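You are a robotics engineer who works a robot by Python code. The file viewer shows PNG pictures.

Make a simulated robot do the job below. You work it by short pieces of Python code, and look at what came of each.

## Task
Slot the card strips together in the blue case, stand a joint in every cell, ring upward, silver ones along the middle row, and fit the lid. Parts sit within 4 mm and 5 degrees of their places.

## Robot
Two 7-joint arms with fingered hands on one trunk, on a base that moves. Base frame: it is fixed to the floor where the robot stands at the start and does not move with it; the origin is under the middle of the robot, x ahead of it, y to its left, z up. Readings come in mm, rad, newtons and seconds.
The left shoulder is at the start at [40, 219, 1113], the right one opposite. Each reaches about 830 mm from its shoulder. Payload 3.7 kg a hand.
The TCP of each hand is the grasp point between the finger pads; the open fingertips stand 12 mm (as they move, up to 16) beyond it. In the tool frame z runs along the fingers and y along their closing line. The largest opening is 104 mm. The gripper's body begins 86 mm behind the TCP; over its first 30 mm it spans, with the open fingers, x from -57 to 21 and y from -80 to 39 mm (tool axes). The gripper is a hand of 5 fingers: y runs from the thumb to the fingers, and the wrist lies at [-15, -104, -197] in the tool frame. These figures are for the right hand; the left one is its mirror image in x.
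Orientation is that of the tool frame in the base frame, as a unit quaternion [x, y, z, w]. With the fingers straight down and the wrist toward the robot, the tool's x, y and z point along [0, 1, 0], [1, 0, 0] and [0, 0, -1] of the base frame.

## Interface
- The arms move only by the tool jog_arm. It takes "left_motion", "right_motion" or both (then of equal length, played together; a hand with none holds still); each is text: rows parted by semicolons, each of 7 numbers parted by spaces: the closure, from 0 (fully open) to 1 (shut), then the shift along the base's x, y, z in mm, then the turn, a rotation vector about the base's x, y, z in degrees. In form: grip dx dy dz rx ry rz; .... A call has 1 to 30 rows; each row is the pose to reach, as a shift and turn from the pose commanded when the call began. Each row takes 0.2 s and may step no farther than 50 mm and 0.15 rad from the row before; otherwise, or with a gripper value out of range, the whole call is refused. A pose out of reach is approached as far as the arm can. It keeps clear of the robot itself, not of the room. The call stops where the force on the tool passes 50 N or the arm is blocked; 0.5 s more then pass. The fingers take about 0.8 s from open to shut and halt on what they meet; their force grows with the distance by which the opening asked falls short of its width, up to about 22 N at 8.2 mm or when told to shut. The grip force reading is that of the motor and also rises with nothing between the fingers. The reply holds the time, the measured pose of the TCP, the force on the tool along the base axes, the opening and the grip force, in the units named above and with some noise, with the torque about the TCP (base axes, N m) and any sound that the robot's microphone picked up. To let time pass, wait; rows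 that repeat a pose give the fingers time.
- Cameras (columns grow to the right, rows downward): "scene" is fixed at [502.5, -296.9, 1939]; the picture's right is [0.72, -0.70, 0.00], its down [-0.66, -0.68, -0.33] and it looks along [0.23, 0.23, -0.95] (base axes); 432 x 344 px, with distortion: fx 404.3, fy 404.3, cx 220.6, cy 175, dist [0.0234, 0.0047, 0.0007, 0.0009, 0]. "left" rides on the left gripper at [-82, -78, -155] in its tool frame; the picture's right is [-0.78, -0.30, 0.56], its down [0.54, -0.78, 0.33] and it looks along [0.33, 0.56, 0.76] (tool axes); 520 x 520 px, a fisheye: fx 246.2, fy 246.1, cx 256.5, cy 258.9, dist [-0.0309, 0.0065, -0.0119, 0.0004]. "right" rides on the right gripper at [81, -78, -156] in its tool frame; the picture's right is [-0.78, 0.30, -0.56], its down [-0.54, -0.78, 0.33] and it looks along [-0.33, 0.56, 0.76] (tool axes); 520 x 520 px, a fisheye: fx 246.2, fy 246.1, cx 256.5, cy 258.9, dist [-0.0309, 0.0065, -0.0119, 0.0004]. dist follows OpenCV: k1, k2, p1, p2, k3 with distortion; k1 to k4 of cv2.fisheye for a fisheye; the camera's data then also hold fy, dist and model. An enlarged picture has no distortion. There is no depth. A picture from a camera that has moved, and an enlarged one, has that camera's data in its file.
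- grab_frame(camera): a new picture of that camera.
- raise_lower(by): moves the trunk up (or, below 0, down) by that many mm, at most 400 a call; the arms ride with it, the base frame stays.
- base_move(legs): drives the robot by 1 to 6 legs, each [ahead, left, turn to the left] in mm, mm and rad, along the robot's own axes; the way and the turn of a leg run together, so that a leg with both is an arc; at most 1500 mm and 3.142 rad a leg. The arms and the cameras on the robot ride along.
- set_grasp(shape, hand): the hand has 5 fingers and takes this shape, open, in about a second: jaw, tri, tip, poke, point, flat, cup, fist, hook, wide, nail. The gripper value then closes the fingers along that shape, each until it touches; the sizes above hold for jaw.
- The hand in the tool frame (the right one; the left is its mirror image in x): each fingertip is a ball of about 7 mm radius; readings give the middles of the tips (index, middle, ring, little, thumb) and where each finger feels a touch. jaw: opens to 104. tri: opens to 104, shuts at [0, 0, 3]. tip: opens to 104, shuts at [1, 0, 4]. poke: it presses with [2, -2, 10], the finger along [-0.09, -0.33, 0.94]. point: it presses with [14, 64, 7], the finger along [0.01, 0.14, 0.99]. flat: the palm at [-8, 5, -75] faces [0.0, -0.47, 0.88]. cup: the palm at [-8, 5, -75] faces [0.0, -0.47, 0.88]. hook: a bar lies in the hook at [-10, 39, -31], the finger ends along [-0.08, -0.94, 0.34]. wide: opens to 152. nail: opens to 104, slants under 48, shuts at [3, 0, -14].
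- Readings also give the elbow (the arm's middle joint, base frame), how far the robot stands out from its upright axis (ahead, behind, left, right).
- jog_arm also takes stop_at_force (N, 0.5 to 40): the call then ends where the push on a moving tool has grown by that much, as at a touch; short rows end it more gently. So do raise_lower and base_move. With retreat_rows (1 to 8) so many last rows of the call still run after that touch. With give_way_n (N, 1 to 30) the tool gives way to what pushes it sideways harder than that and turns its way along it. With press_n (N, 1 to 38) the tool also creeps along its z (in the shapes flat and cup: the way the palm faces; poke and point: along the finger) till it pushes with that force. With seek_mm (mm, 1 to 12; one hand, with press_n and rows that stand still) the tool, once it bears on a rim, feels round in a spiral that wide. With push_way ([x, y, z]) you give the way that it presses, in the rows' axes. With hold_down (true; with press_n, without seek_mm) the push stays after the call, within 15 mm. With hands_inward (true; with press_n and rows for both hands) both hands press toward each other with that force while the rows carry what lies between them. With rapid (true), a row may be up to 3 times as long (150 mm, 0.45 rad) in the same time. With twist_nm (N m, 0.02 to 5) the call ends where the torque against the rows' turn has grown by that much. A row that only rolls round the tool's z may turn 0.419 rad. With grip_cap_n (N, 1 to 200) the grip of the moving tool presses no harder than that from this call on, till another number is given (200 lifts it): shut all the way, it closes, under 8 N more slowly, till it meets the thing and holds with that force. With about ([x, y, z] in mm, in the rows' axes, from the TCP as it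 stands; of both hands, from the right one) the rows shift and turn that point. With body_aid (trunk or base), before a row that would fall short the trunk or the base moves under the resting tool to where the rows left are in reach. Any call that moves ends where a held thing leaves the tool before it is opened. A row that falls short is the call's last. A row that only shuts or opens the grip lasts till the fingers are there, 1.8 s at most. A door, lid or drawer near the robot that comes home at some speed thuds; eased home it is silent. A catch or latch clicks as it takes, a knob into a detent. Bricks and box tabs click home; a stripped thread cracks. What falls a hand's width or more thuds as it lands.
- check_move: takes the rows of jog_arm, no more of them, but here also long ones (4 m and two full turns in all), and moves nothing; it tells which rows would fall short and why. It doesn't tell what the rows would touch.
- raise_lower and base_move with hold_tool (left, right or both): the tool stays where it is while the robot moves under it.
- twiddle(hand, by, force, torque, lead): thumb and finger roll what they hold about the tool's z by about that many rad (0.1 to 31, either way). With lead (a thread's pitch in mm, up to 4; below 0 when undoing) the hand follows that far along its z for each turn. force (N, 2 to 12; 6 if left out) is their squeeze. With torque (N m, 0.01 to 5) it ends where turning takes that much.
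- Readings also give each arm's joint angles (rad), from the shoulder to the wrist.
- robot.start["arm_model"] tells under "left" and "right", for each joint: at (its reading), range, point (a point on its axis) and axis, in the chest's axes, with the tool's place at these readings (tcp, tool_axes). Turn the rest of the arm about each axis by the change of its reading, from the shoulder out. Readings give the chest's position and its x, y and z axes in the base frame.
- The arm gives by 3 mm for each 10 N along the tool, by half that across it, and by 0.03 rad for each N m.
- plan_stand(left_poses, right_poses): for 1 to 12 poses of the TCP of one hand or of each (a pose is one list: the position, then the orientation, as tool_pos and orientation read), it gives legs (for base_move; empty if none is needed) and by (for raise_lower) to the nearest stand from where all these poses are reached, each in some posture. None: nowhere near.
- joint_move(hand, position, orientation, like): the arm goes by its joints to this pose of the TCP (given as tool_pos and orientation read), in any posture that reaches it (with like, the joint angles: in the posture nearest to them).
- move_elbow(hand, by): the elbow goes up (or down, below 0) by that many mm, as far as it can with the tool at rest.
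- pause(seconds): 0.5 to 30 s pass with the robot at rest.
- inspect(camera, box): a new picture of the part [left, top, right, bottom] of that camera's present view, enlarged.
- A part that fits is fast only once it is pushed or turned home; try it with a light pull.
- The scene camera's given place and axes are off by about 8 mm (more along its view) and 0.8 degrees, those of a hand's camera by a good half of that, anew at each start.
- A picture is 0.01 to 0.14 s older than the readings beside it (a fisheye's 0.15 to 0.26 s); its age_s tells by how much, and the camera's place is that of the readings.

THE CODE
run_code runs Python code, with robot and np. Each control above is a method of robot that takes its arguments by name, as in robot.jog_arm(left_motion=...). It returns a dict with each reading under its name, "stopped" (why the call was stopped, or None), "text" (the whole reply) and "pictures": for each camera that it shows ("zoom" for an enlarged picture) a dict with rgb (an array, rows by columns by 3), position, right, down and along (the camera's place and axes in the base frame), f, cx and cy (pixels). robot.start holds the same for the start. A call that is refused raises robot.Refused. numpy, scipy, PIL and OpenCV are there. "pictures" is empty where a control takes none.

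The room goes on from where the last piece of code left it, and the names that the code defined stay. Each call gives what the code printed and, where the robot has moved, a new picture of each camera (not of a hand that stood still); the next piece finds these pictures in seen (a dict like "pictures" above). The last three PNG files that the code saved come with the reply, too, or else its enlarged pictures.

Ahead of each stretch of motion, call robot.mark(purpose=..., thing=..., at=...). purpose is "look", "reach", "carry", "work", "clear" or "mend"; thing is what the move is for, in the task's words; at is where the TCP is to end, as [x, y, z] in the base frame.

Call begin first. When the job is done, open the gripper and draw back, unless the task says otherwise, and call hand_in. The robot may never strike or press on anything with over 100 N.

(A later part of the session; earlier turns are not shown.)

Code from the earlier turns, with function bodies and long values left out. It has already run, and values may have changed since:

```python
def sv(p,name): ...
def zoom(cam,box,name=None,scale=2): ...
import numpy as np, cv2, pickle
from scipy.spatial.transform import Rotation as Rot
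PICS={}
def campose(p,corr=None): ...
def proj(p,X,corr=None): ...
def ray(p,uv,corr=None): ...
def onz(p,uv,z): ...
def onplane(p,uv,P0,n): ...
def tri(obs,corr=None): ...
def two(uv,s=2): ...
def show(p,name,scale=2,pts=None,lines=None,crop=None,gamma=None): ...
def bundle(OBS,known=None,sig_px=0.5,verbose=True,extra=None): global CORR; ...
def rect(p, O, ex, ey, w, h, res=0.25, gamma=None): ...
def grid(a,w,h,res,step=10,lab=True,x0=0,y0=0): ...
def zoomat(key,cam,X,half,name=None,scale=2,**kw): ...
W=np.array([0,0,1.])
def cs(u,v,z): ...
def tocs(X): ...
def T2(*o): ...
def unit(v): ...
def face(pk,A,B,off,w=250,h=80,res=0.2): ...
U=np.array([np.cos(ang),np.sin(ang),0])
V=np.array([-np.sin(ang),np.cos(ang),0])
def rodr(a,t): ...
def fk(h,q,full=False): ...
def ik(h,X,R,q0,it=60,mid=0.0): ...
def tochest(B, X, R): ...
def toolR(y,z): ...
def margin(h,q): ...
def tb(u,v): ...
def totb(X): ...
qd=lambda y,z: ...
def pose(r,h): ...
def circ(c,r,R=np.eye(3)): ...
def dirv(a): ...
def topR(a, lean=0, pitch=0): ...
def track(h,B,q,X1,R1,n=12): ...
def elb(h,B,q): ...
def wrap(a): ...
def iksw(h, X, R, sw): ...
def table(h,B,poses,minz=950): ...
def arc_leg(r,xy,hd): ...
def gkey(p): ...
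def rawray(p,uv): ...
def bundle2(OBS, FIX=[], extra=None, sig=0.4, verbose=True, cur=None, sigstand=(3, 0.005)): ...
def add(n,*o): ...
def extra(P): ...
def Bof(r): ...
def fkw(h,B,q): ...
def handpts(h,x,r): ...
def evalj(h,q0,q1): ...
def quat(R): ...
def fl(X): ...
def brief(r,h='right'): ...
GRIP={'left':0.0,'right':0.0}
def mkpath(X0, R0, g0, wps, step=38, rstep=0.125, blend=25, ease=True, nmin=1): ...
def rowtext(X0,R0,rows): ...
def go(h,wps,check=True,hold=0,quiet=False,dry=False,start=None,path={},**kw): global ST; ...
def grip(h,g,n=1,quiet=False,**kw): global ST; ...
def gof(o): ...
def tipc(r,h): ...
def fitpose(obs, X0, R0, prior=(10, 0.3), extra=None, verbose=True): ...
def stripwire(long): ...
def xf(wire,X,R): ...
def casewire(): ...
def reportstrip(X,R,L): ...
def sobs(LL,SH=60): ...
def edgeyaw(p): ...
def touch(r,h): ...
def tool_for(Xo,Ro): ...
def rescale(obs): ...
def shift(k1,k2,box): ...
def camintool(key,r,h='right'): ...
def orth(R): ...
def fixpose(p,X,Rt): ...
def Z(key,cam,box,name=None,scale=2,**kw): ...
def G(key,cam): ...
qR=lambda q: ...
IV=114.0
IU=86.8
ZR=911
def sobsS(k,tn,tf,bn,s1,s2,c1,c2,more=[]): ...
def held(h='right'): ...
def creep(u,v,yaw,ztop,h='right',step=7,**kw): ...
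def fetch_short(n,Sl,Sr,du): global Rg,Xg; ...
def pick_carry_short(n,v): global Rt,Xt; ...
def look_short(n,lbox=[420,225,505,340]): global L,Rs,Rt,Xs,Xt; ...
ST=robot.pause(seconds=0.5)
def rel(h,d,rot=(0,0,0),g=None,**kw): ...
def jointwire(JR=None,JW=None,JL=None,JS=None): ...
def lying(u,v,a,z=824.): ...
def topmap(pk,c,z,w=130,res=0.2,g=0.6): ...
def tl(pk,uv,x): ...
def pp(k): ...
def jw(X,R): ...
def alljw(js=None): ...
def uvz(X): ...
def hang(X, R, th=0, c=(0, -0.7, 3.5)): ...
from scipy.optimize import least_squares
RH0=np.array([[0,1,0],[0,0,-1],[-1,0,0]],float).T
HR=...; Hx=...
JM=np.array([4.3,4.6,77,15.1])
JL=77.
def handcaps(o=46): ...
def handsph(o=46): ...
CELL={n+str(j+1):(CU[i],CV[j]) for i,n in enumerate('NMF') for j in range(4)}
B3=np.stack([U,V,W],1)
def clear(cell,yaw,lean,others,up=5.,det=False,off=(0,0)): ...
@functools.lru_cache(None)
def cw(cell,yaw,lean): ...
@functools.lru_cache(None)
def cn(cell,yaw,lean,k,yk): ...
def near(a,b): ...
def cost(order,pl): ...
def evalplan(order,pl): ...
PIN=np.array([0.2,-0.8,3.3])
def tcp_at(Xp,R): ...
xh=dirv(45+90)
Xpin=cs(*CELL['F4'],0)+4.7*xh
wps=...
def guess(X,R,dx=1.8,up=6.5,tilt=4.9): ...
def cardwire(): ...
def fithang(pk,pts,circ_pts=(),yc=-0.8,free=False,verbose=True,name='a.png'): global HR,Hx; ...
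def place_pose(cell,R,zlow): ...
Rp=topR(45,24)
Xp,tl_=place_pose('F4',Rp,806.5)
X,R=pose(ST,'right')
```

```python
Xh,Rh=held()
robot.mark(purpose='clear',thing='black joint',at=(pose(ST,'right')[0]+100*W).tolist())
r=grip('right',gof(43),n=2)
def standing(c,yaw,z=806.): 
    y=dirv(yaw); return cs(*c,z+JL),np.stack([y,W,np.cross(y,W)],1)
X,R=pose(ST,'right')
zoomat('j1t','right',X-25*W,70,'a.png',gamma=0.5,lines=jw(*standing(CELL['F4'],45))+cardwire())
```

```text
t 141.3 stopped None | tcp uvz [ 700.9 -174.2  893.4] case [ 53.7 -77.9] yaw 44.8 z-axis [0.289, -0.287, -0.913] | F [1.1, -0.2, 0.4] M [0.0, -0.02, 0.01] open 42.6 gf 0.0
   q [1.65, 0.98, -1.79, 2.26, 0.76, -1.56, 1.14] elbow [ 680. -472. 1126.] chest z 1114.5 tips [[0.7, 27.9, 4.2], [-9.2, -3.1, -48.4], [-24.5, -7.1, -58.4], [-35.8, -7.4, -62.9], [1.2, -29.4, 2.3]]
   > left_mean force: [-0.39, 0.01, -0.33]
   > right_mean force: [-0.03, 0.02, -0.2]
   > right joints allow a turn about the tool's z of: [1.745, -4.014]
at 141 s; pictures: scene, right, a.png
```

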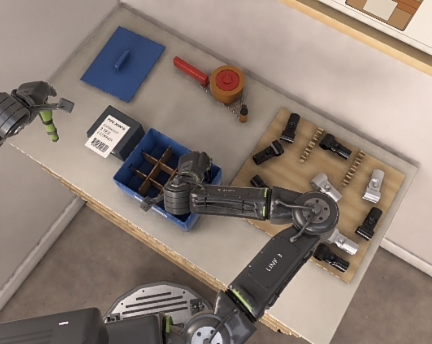

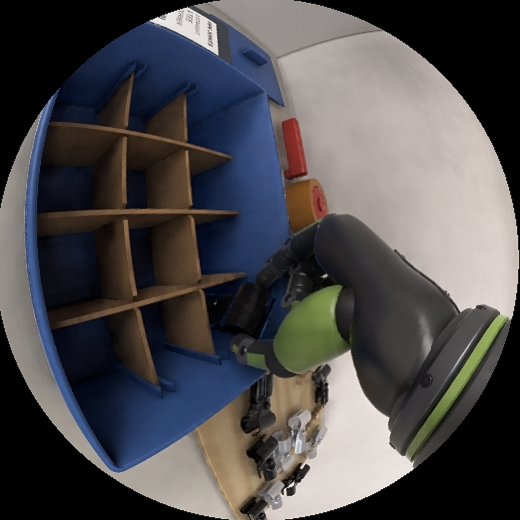

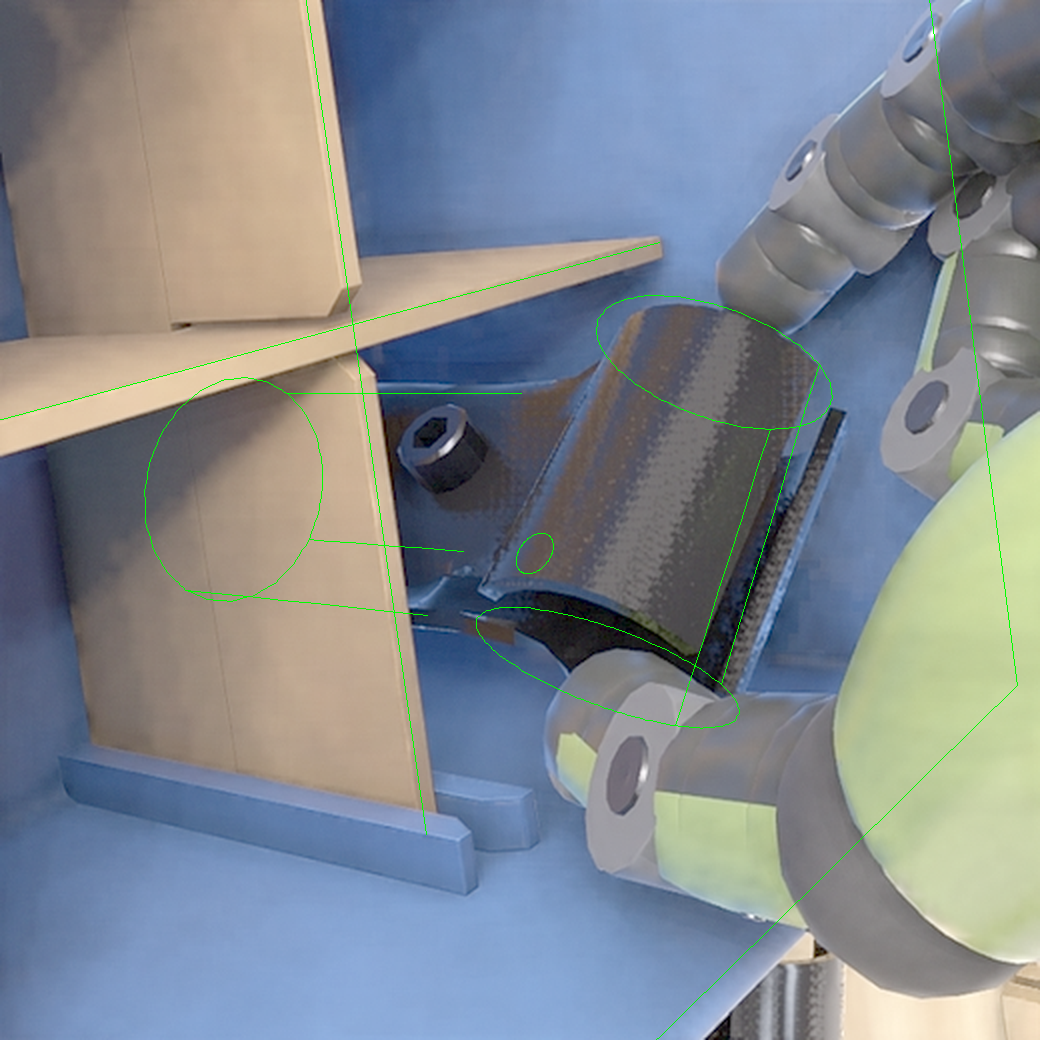

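```python
def jmodel():
    g,g2,L,hb=JM; y=np.sqrt(15.6**2-g*g); x2=np.sqrt(15.8**2-g2*g2)
    return dict(A=(20,y,-g),B=(-20,y,-g),C=(20,y,g),D=(-20,y,g),E=(-x2,-L,-g2),F=(-x2,-L,g2),H=(0,-30.6,-hb),N=(0,-30.6,-14.2))
def fitstand(pk,pts,cell,yaw,name='a.png',z=806.,sz=1.0):
    p=PICS[pk]; m=jmodel()
    def res(q):
        X,R=standing(q[:2],q[2],q[3]); o=[]
        for k,uv in pts.items(): o+=list(proj(p,(X+R@np.array(m[k]))[None])[0]-two(uv))
        return np.array(o+[(q[3]-z)/sz])
    s=least_squares(res,np.r_[CELL[cell],yaw,z]); q=s.x
    print(cell,'stands at',q.round(1),'off target',(q[:2]-CELL[cell]).round(1),'rms',np.sqrt(np.mean(s.fun**2)).round(2))
    if name: show(p,name,lines=jw(*standing(q[:2],q[2],q[3]))+cardwire(),gamma=0.5)
    return q
q=fitstand('j1t',dict(A=(820,367),B=(697,655),C=(843,410),H=(432,436)),'F4',45)
zoomat('j1u','scene',cs(0,0,890),62,'b.png',gamma=0.6,lines=cardwire())
```

```text
F4 stands at [ 60.3 -85.5  37.1 804.1] off target [ 4.7 -2.5] rms 1.19
at 141 s; pictures: a.png, b.png
```

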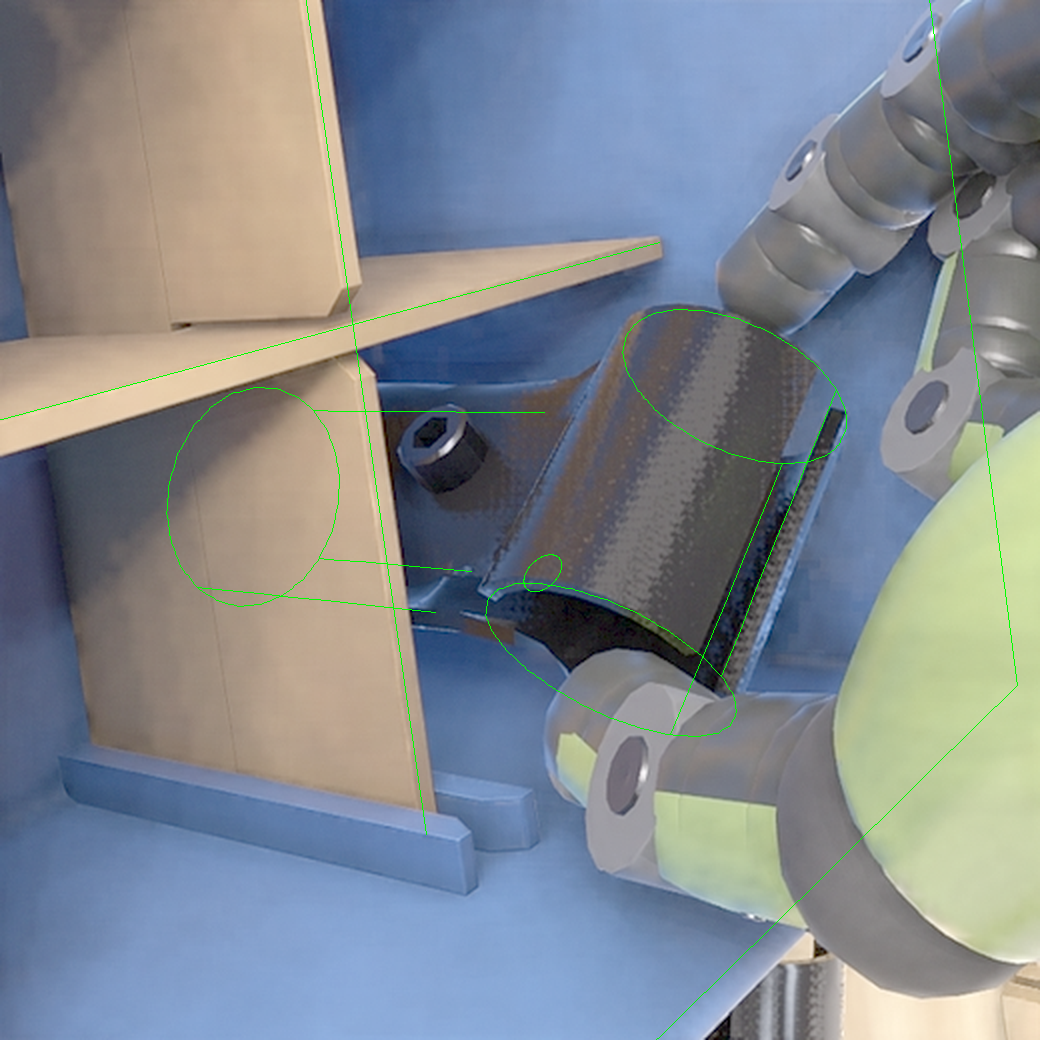

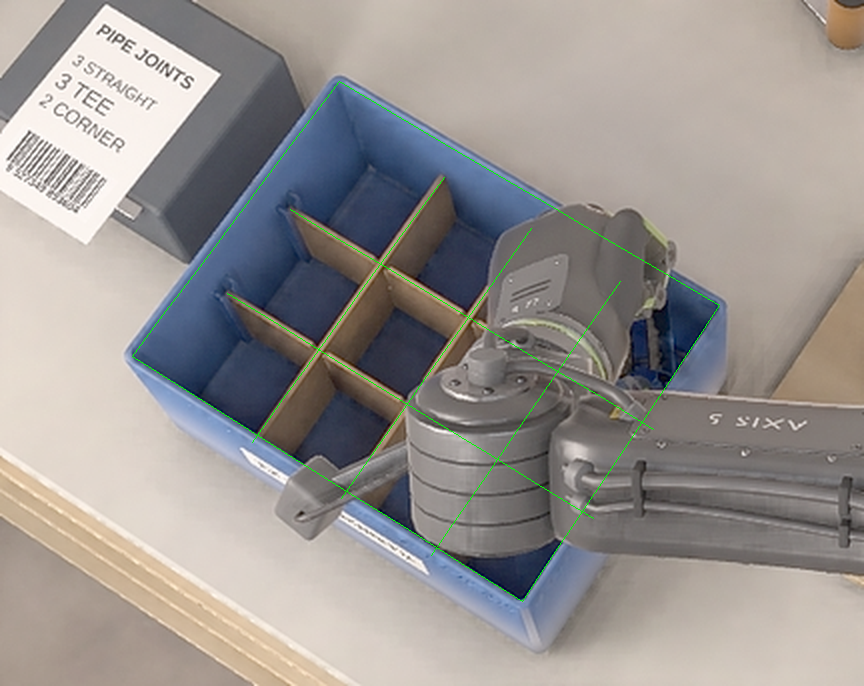

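```python
X,R=pose(ST,'right')
zoomat('j1v','right',X-25*W,70,'a.png',gamma=0.5,lines=jw(*standing((60.3,-85.5),37.1,804.1))+cardwire())
zoomat('j1w','right',X-15*W,38,'b.png',gamma=0.45)
for k in ('j1r','j1t','j1v','j1w'): print(k,uvz(np.array(PICS[k]['position'])),PICS[k].get('age_s'))
```

```text
j1r [ 548.3 -131.7 1002.3] 0.189
j1t [ 548.4 -131.7 1002.5] 0.183
j1v [ 548.4 -131.7 1002.5] 0.183
j1w [ 548.4 -131.7 1002.5] 0.183
at 141 s; pictures: a.png, b.png
```

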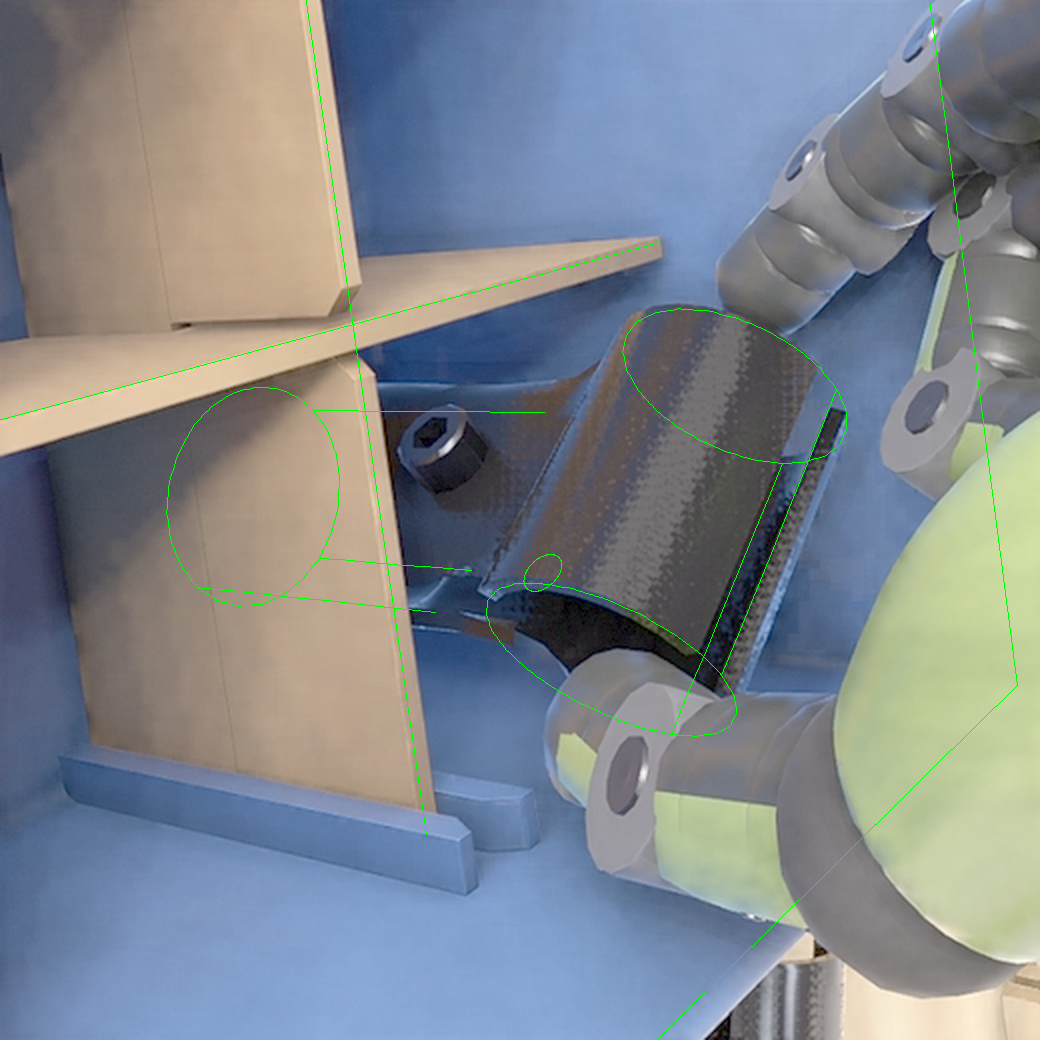

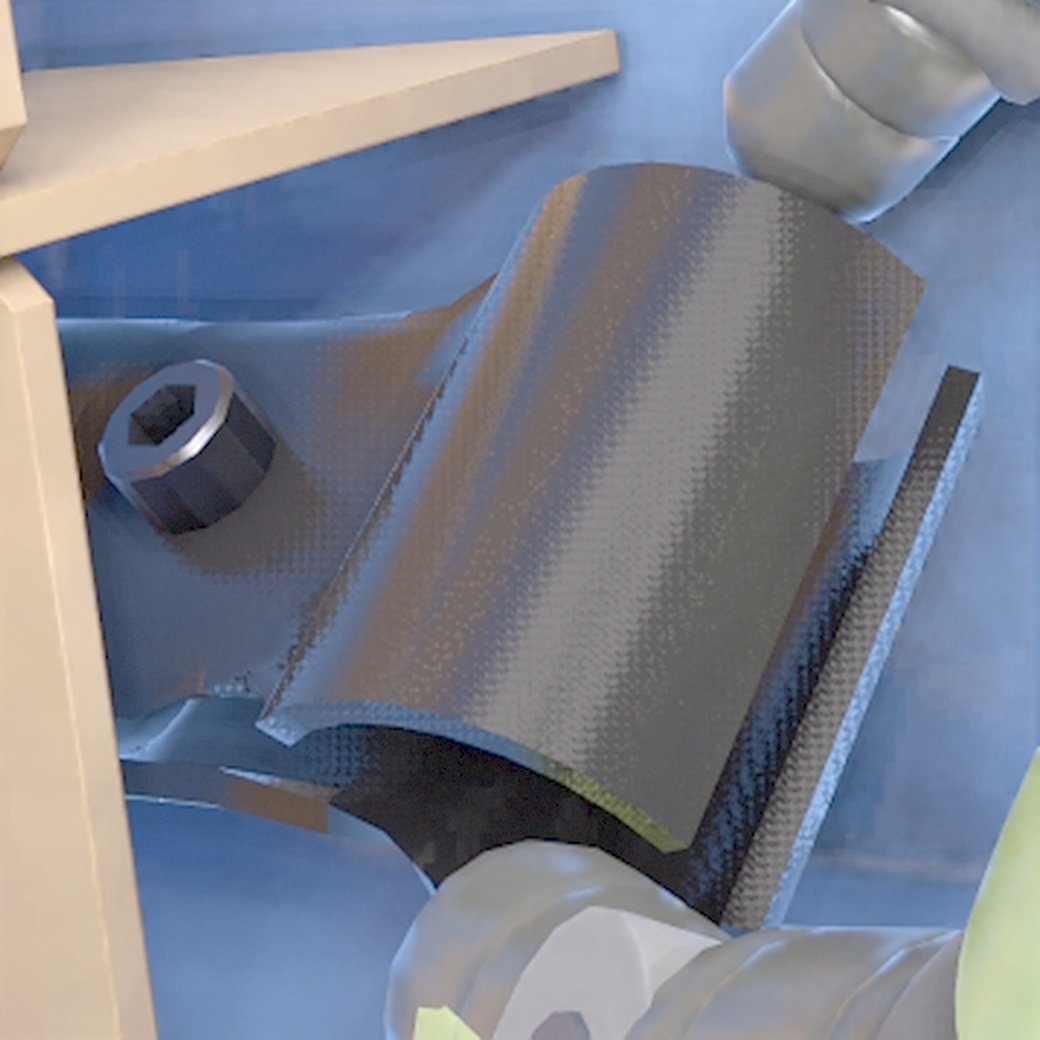

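```python
m=jmodel()
X0,R0=standing((58,-84),38)
obs=[(PICS['j1w'],uv,np.array(m[k])) for k,uv in dict(A=(925,286),B=(688,849),C=(980,373),H=(163,414)).items()]
for z in (804,805,806,807): fitstand('j1w',dict(A=(925,286),B=(688,849),C=(980,373),H=(163,414)),'F4',40,name=None,z=z,sz=0.01)
Hx0,HR0=Hx.copy(),HR.copy()
_=fithang('j1r',dict(A=(773,298),B=(668,612),C=(812,340),H=(402,418)),name='b.png')
# card features in j1v: top-edge points
p=PICS['j1v']
for n,uv in [('short far end L',(659,237)),('short far end R',(662,257)),('short L',(0,421)),('short R',(0,457)),('long far, near edge',(308,0)),('long far, far edge',(330,0)),('long far near e',(425,810)),('long far far e',(439,815))]:
    print(n,tocs(onz(p,two(uv),866))[:2].round(1))
zoomat('j1x','left',cs(20,20,866),30,'a.png',gamma=0.5) if False else None
```

```text
F4 stands at [ 60.4 -85.4  36.5 804. ] off target [ 4.8 -2.4] rms 1.32
F4 stands at [ 59.  -85.   36.2 805. ] off target [ 3.4 -2. ] rms 1.82
F4 stands at [ 57.7 -84.6  36.  806. ] off target [ 2.1 -1.6] rms 2.68
F4 stands at [ 56.4 -84.2  35.7 807. ] off target [ 0.8 -1.2] rms 3.68
ring centre tool [ 4.5 -0.3  9.1] pinch in joint frame [-0.5  6.8  2.5] model [ 4.3  4.6 77.  15.1] rms 1.23
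foot-pinch (xh,y,z) [ -8.5  -0.7 -83.4] tilt top->xh 7.5, ->y 0.9 foot case [ 59.6 -85.7 806.9] ring case [ 53.2 -77.9 883.2]
short far end L [ 85.  -53.9]
short far end R [ 85.1 -56.7]
short L [-14.5 -54.7]
short R [-15.  -57.8]
long far, near edge [ 27.5 -18.8]
long far, far edge [ 30.7 -18.9]
long far near e [  27.6 -109.3]
long far far e [  29.5 -110.8]
at 141 s; pictures: b.png
```

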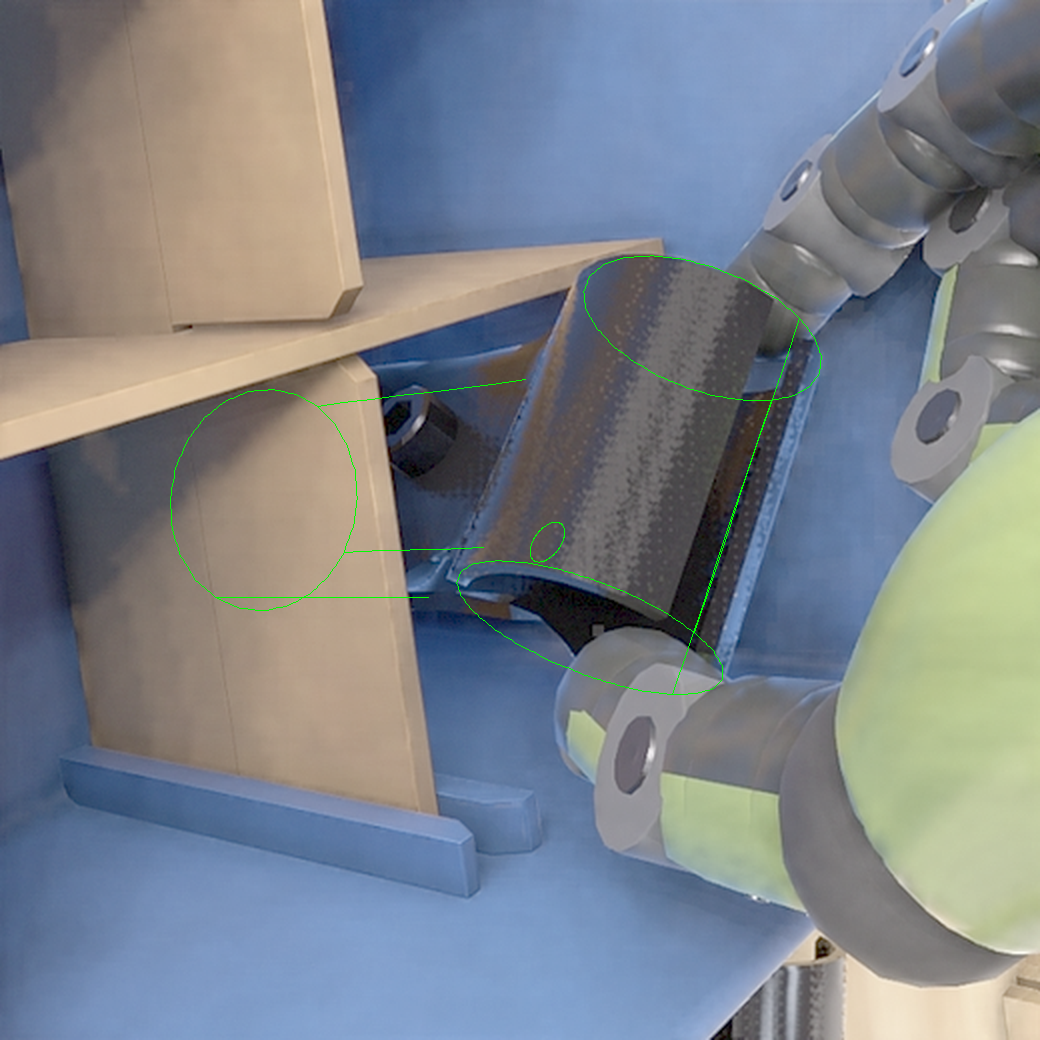

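```python
X0,R0=pose(ST,'right'); d=-2.9*U+2.0*V
robot.mark(purpose='mend',thing='black joint',at=(X0+d).tolist())
r=grip('right',1.0,grip_cap_n=9)
X,R=pose(ST,'right')
zoomat('j1y','right',X-15*W,38,'a.png',gamma=0.45,lines=jw(*standing((59.6,-85.1),36.3,804.6)))
```

```text
t 142.4 stopped None | tcp uvz [ 700.9 -174.1  893.2] case [ 53.7 -77.8] yaw 44.8 z-axis [0.289, -0.287, -0.913] | F [0.7, 0.9, 0.4] M [-0.01, 0.04, -0.05] open 35.6 gf 9.6
   q [1.65, 0.98, -1.8, 2.26, 0.76, -1.56, 1.14] elbow [ 680. -472. 1126.] chest z 1114.5 tips [[0.2, 23.9, 3.9], [-8.6, -4.2, -52.2], [-25.3, -6.1, -58.9], [-36.4, -7.3, -65.1], [0.1, -26.1, 3.6]]
   > left_mean force: [0.08, -0.2, 0.14]
   > right_mean force: [0.29, -0.06, 0.1]
   > right_touch: [[-0.1, 20.0, 4.2], -, -, -, [-0.8, -20.8, 3.2]]
   > right joints allow a turn about the tool's z of: [1.745, -4.014]
at 142 s; pictures: scene, right, a.png
```

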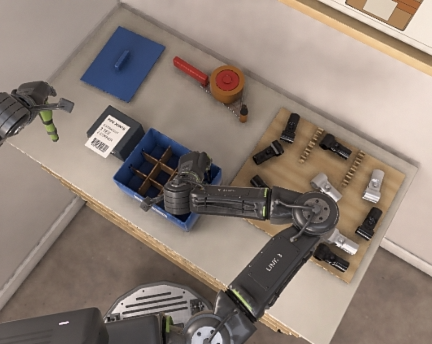

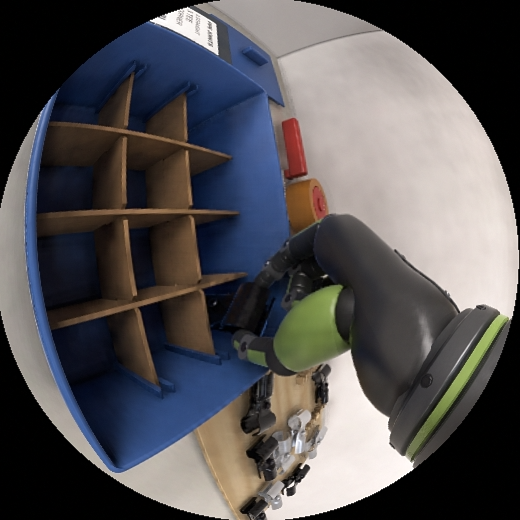

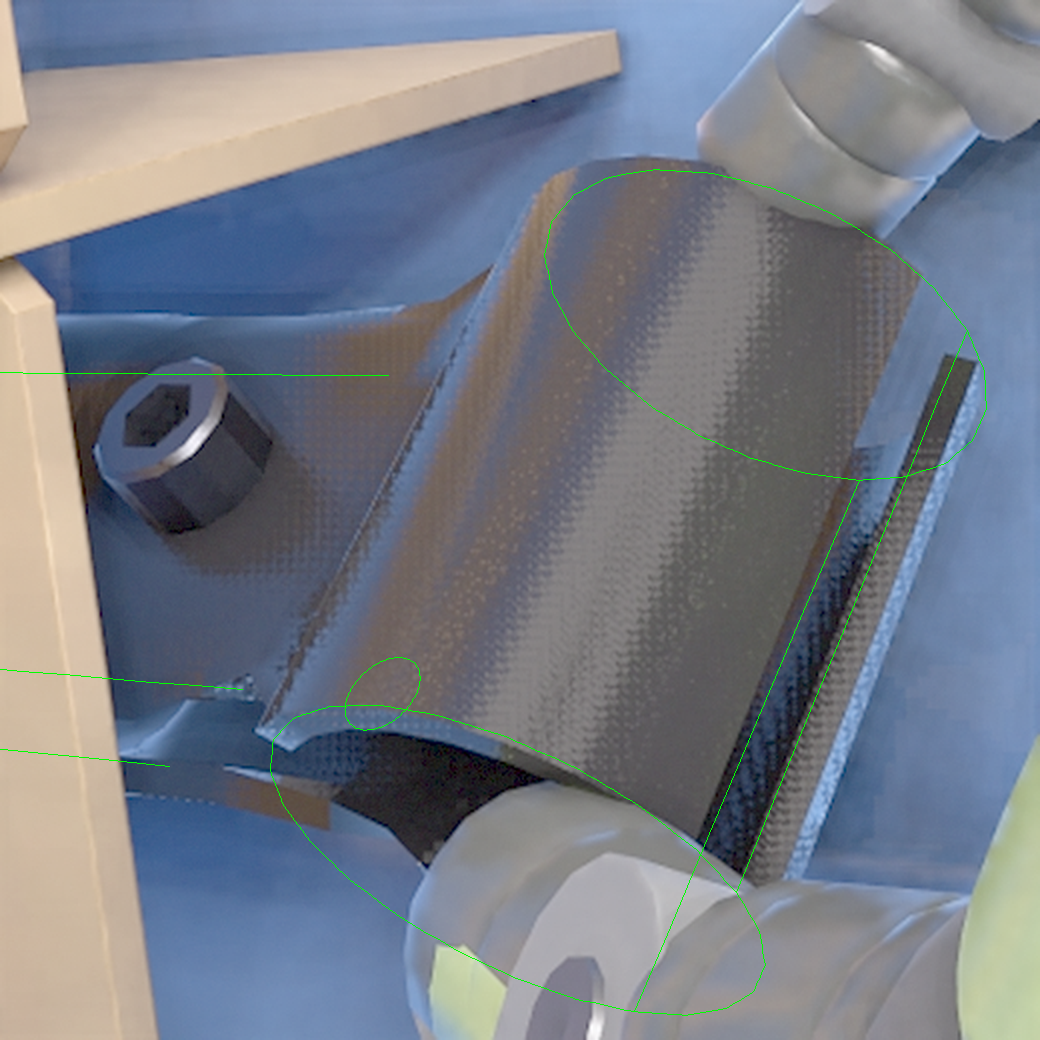

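```python
X0,R0=pose(ST,'right')
def jog(h,rows,**kw):
    global ST
    txt='; '.join(' '.join('%.3f'%x for x in r) for r in rows)
    ST=robot.jog_arm(**{h+'_motion':txt},**kw); GRIP[h]=rows[-1][0]; return ST
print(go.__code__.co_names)
r=jog('right',[[1,*(2.2*W),0,0,0],[1,*(2.2*W+d),0,0,0],[1,*(d-0.2*W),0,0,0]]); brief(r)
X,R=pose(ST,'right')
zoomat('j1z','right',X-15*W,38,'a.png',gamma=0.45)
r=grip('right',gof(43),n=2,quiet=True)
zoomat('j1z2','right',X-15*W,38,'b.png',gamma=0.45,lines=jw(*standing((56.7,-83.1),38,804.6))+cardwire())
```

```text
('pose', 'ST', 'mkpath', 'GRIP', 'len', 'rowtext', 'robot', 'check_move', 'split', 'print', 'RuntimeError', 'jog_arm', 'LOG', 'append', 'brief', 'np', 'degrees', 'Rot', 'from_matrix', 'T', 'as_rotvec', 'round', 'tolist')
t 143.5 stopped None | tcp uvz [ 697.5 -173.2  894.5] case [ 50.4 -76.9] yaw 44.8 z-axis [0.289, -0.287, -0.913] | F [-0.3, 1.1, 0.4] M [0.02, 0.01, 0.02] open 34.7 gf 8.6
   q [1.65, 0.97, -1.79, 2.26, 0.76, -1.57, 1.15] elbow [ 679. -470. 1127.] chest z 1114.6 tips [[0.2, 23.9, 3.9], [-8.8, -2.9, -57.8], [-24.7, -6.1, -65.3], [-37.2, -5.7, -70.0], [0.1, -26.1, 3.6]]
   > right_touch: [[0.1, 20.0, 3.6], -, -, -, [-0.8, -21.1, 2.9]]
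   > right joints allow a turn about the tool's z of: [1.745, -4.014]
at 145 s; pictures: scene, right, a.png, b.png
```

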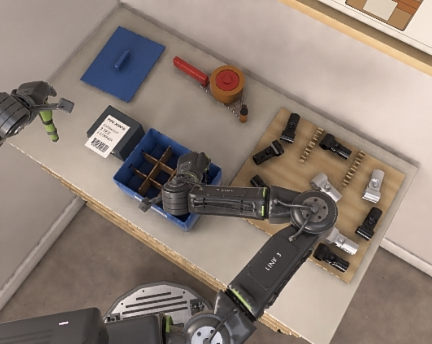

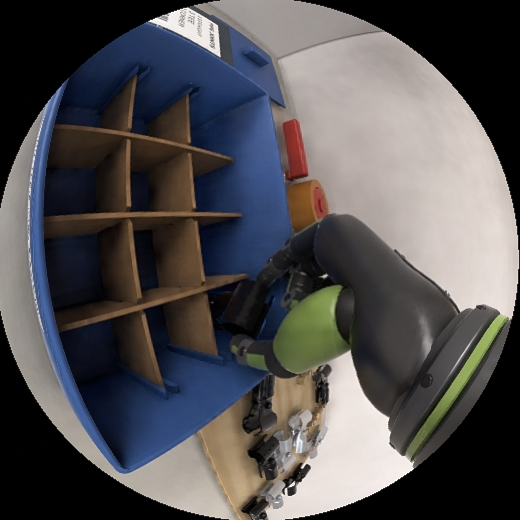

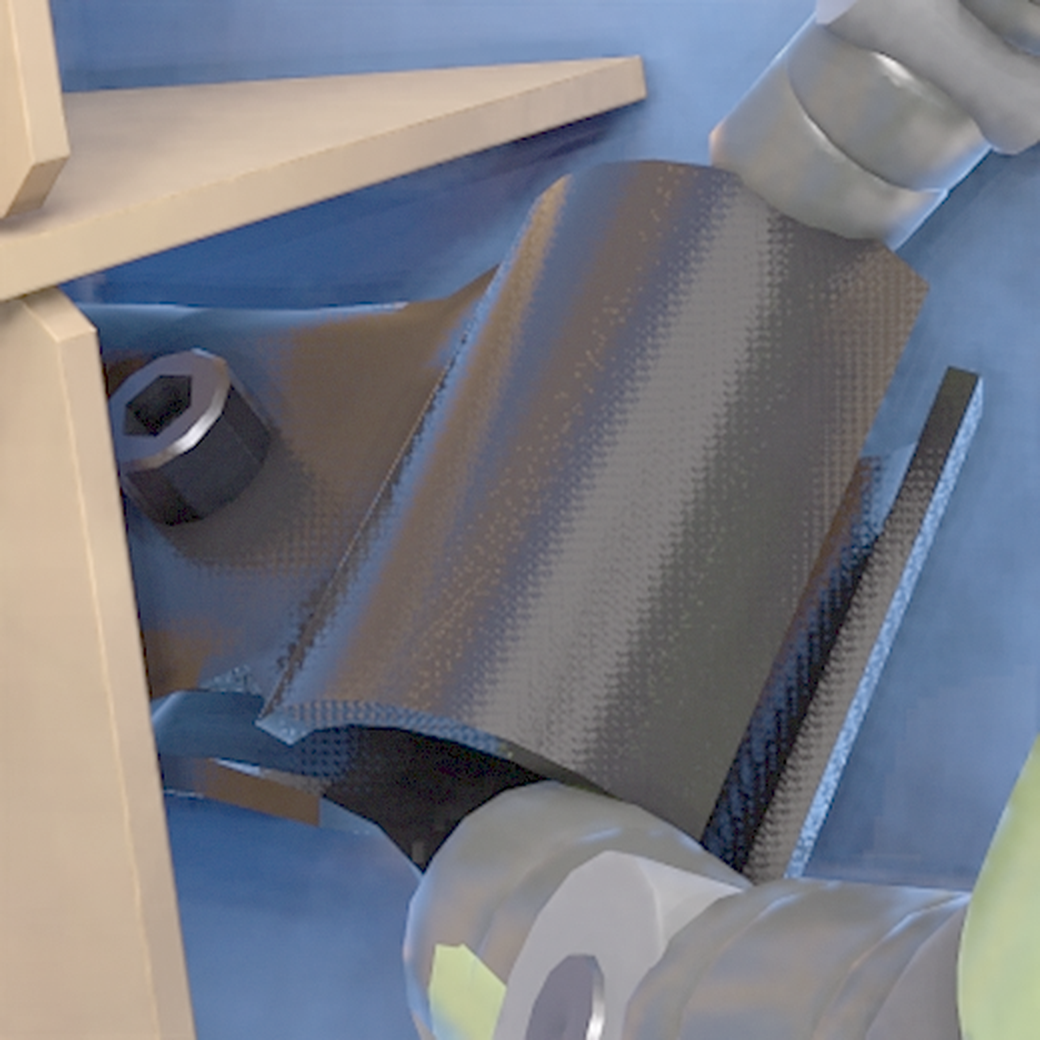

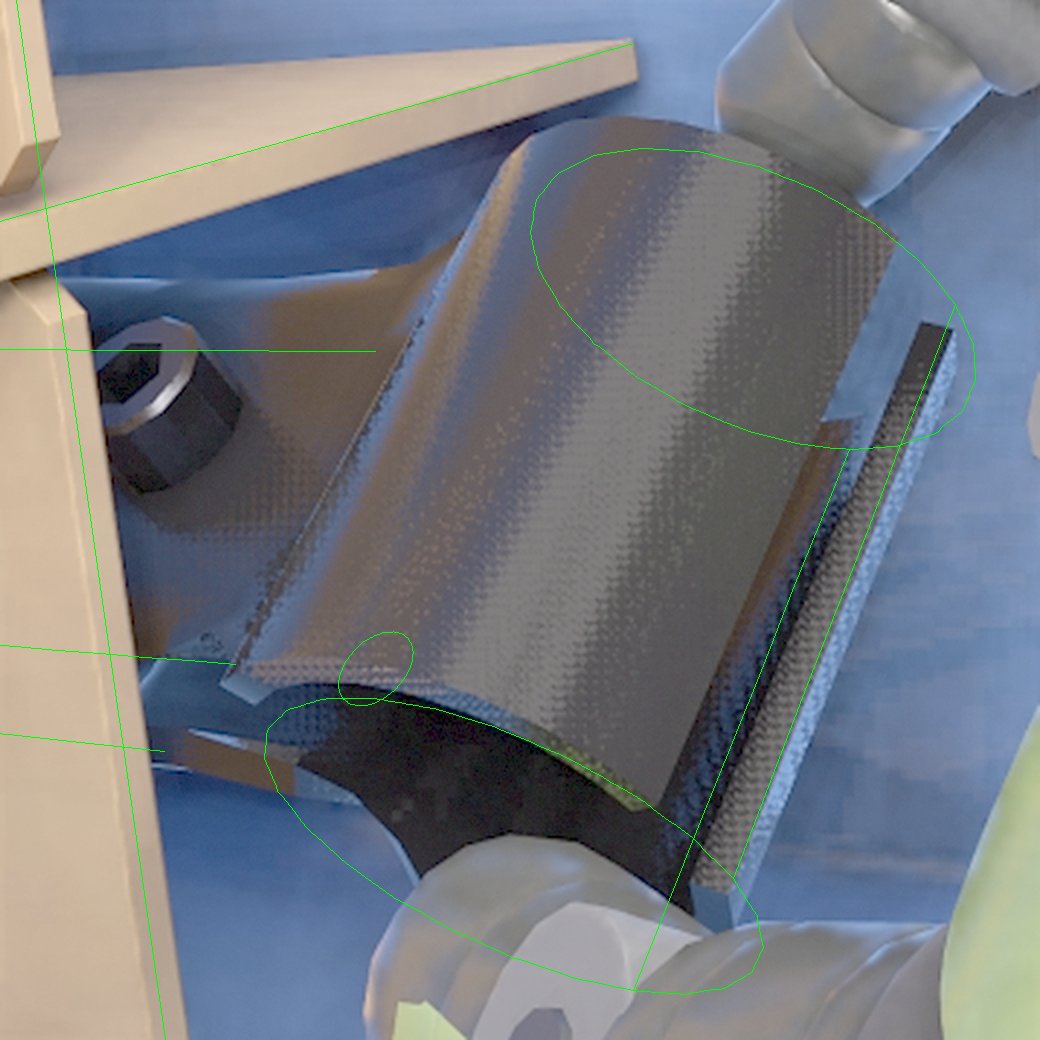

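```python
from scipy.ndimage import map_coordinates, gaussian_filter
CARDS={'LF':[0,27.3,0.],'LN':[0,-27.3,0.],'SL':[1,54.6,0.],'SM':[1,0.,0.],'SR':[1,-54.6,0.]}  # axis idx, offset, slope
def cardpt(k,s,side=0):
    ax,o,sl=CARDS[k]; w=o+sl*s+side*1.3
    return cs(w,s,866) if ax==0 else cs(s,w,866)
def cardedges(p,rng=3.5):
    im=p['rgb'].astype(float); D=gaussian_filter((im[...,0]-im[...,2])/(im[...,0]+im[...,2]+20),0.6); h,w=D.shape
    cam=tocs(np.array(p['position'])); out=[]
    for k,(ax,o,sl) in CARDS.items():
        side=1 if cam[ax]<o else -1; n=(U if ax==0 else V)*side
        for s in np.arange(-104,105,3.) if ax==0 else np.arange(-82,83,3.):
            if min(abs(s-c) for c in ((0,54.6,-54.6) if ax==0 else (27.3,-27.3)))<6: continue
            X0=cardpt(k,s,side); t=np.linspace(-rng,rng,71); Xs=X0+t[:,None]*n
            if ((Xs-np.array(p['position']))@np.array(p['along'])).min()<10: continue
            uv=proj(p,Xs)
            if uv.min()<2 or uv[:,0].max()>w-3 or uv[:,1].max()>h-3: continue
            d=map_coordinates(D,[uv[:,1],uv[:,0]],order=1); g=-np.gradient(d); i=g.argmax()
            if 6<i<64 and d[i-6:i].max()>0.1 and d[i:i+7].min()<-0.1:
                ww=np.clip(g[max(i-8,0):i+9],0,None); ti=(t[max(i-8,0):i+9]*ww).sum()/ww.sum()
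                out.append((k,s,side,ti,X0+ti*n))
    return out
def camfix(pk,verbose=True,sd=1.0):
    p=PICS[pk]
    if 'pos0' not in p: p['pos0']=np.array(p['position'],float)
    p['position']=p['pos0'].copy(); E=cardedges(p); C=p['pos0']
    if len(E)<5: print('few edges',len(E)); return np.zeros(3)
    def res(q):
        Cq=C+B3@q; o=[]
        for k,s,side,ti,X in E:
            d=X-C; Y=Cq+d*(866-Cq[2])/d[2]; ax,off,sl=CARDS[k]; c=tocs(Y)
            o.append((c[ax]-(off+sl*c[1-ax]+side*1.3))/(0.3*np.sqrt(max(sum(e[0]==k for e in E),1))))
        return np.r_[o,q/sd]
    s=least_squares(res,np.zeros(3),loss='soft_l1',f_scale=0.5); p['position']=C+B3@s.x
    if verbose: print(pk,'cam shift uvz',s.x.round(1),{k:sum(e[0]==k for e in E) for k in CARDS})
    return s.x
for pk in ('j1u','cs_done','j1q','j1v','j1z2'):
    E=cardedges(PICS[pk]); print(pk,end=' ')
    for k in CARDS:
        e=np.array([(s,side*t) for kk,s,side,t,X in E if kk==k])
        if len(e)>3: c=np.polyfit(e[:,0],e[:,1],1); print(k,len(e),'off %.2f slope %.4f (s %d..%d);'%(c[1],c[0],e[:,0].min(),e[:,0].max()),end=' ')
    print()
```

```text
j1u LN 4 off 3.40 slope -0.0264 (s 67..100); SL 5 off 2.14 slope 0.0184 (s -49..5); 
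cs_done LF 5 off 1.48 slope 0.0015 (s 61..91); LN 9 off 1.47 slope -0.0015 (s -86..91); SL 11 off 1.84 slope 0.0100 (s -58..62); SR 7 off 0.68 slope 0.0037 (s -52..-1); 
j1q LF 29 off 1.26 slope 0.0036 (s -104..10); LN 29 off 0.73 slope 0.0016 (s -104..-8); SM 16 off -0.23 slope 0.0127 (s -19..80); SR 20 off -2.11 slope 0.0065 (s -19..77); 
j1v LF 24 off 1.04 slope 0.0008 (s -104..-20); SR 21 off -1.85 slope 0.0101 (s -13..80); 
j1z2 LF 10 off 1.13 slope 0.0065 (s -101..-62); SR 16 off -2.08 slope 0.0072 (s 35..80);
at 145 s; pictures: none, as the robot has not moved
```

```python
def cardedges(p,rng=3.5):
    im=p['rgb'].astype(float); D=gaussian_filter((im[...,0]-im[...,2])/(im[...,0]+im[...,2]+20),0.6); Rr=im[...,0]; h,w=D.shape
    cam=tocs(np.array(p['position'])); out=[]
    for k,(ax,o,sl) in CARDS.items():
        side=1 if cam[ax]<o else -1; n=(U if ax==0 else V)*side
        for s in np.arange(-104,105,2.) if ax==0 else np.arange(-82,83,2.):
            if min(abs(s-c) for c in ((0,54.6,-54.6) if ax==0 else (27.3,-27.3)))<6: continue
            X0=cardpt(k,s,side); t=np.linspace(-rng,rng+1,81); Xs=X0+t[:,None]*n
            if ((Xs-np.array(p['position']))@np.array(p['along'])).min()<10: continue
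            uv=proj(p,Xs)
            if uv.min()<2 or uv[:,0].max()>w-3 or uv[:,1].max()>h-3: continue
            d=map_coordinates(D,[uv[:,1],uv[:,0]],order=1); rr=map_coordinates(Rr,[uv[:,1],uv[:,0]],order=1); g=-np.gradient(gaussian_filter(rr,1.5)); i=g.argmax()
            if 8<i<66 and d[i-8:i].max()>0.1 and d[i:i+15].min()<-0.1 and rr[i-8]-rr[i+8]>25:
                ww=np.clip(g[max(i-8,0):i+9]-0.3*g[i],0,None); ti=(t[max(i-8,0):i+9]*ww).sum()/ww.sum()
                out.append((k,s,side,ti,X0+ti*n))
    return out
def cardrep(pk):
    E=cardedges(PICS[pk]); print(pk,end=' ')
    for k in CARDS:
        e=np.array([(s,side*t) for kk,s,side,t,X in E if kk==k])
        if len(e)>3: c=np.polyfit(e[:,0],e[:,1],1); print(k,len(e),'off %.2f slope %.4f (s %d..%d);'%(c[1],c[0],e[:,0].min(),e[:,0].max()),end=' ')
    print()
for pk in ('j1u','cs_done','j1q','j1v','j1z2','hR','hL'): cardrep(pk)
```

```text
j1u LF 14 off 0.58 slope 0.0018 (s 62..104); LN 8 off 1.78 slope -0.0152 (s 90..104); SL 28 off 0.68 slope 0.0139 (s -78..76); 
cs_done LF 22 off 0.58 slope 0.0008 (s -86..104); LN 8 off -0.36 slope 0.0064 (s 90..104); SL 31 off 0.70 slope 0.0141 (s -78..76); 
j1q LF 46 off 0.72 slope 0.0014 (s -104..12); LN 43 off 0.40 slope 0.0009 (s -104..6); SM 33 off -0.58 slope 0.0153 (s -20..82); SR 34 off -1.72 slope 0.0085 (s -20..82); 
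j1v LF 33 off 0.69 slope 0.0006 (s -104..-20); SR 32 off -1.61 slope 0.0092 (s -12..82); 
j1z2 LF 15 off 0.46 slope 0.0006 (s -100..-62); SR 25 off -2.05 slope 0.0090 (s 34..82); 
hR LF 53 off 0.64 slope -0.0010 (s -104..104); LN 22 off 0.63 slope -0.0043 (s 62..104); SL 21 off -0.34 slope 0.0143 (s -20..50); SM 32 off -0.62 slope 0.0139 (s -12..82); SR 24 off -1.37 slope 0.0074 (s 34..80); 
hL LF 30 off -0.27 slope 0.0022 (s -26..82); LN 13 off -0.47 slope 0.0021 (s 32..78); SL 44 off -0.83 slope 0.0143 (s -36..82); SM 39 off -1.05 slope 0.0146 (s -14..82);
at 145 s; pictures: none, as the robot has not moved
```

```python
CARDS={'LF':[0,27.4,0.001],'LN':[0,-27.3,0.],'SL':[1,54.6,0.014],'SM':[1,-0.1,0.0145],'SR':[1,-55.7,0.009]}
HT=1.8
def cardpt(k,s,side=0):
    ax,o,sl=CARDS[k]; w=o+sl*s+side*HT
    return cs(w,s,866) if ax==0 else cs(s,w,866)
def camfix(pk,verbose=True,sd=1.0):
    p=PICS[pk]
    if 'pos0' not in p: p['pos0']=np.array(p['position'],float)
    p['position']=p['pos0'].copy(); E=cardedges(p); C=p['pos0']
    if len(E)<5: print('few edges',len(E)); return np.zeros(3)
    cnt={k:sum(e[0]==k for e in E) for k in CARDS}
    def res(q):
        Cq=C+B3@q; o=[]
        for k,s,side,ti,X in E:
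            d=X-C; Y=Cq+d*(866-Cq[2])/d[2]; ax,off,sl=CARDS[k]; c=tocs(Y)
            o.append((c[ax]-(off+sl*c[1-ax]+side*HT))/(0.25*np.sqrt(max(cnt[k],6))))
        return np.r_[o,q/sd]
    s=least_squares(res,np.zeros(3),loss='soft_l1',f_scale=1.0); p['position']=C+B3@s.x
    if verbose: print(pk,'cam shift uvz',s.x.round(1),cnt)
    return s.x
for pk in ('j1q','j1v','j1w','j1z2'): camfix(pk)
q=fitstand('j1w',dict(A=(925,286),B=(688,849),C=(980,373),H=(163,414)),'F4',40,name=None,z=805,sz=0.3)
q=fitstand('j1z2',dict(A=(901,241),B=(653,806),C=(953,329),D=(731,895),H=(129,374)),'F4',40,z=805,sz=0.3)
```

```text
j1q cam shift uvz [-0.3  0.5  0.5] {'LF': 46, 'LN': 43, 'SL': 0, 'SM': 33, 'SR': 34}
j1v cam shift uvz [-0.1 -0.  -0.1] {'LF': 33, 'LN': 0, 'SL': 0, 'SM': 0, 'SR': 32}
j1w cam shift uvz [-0.1  0.  -0.1] {'LF': 17, 'LN': 0, 'SL': 0, 'SM': 0, 'SR': 25}
j1z2 cam shift uvz [0.1 0.4 0. ] {'LF': 15, 'LN': 0, 'SL': 0, 'SM': 0, 'SR': 25}
F4 stands at [ 59.6 -85.2  36.4 804.4] off target [ 4.  -2.2] rms 1.63
F4 stands at [ 55.  -80.8  36.5 804.4] off target [-0.6  2.2] rms 1.64
at 145 s; pictures: a.png
```

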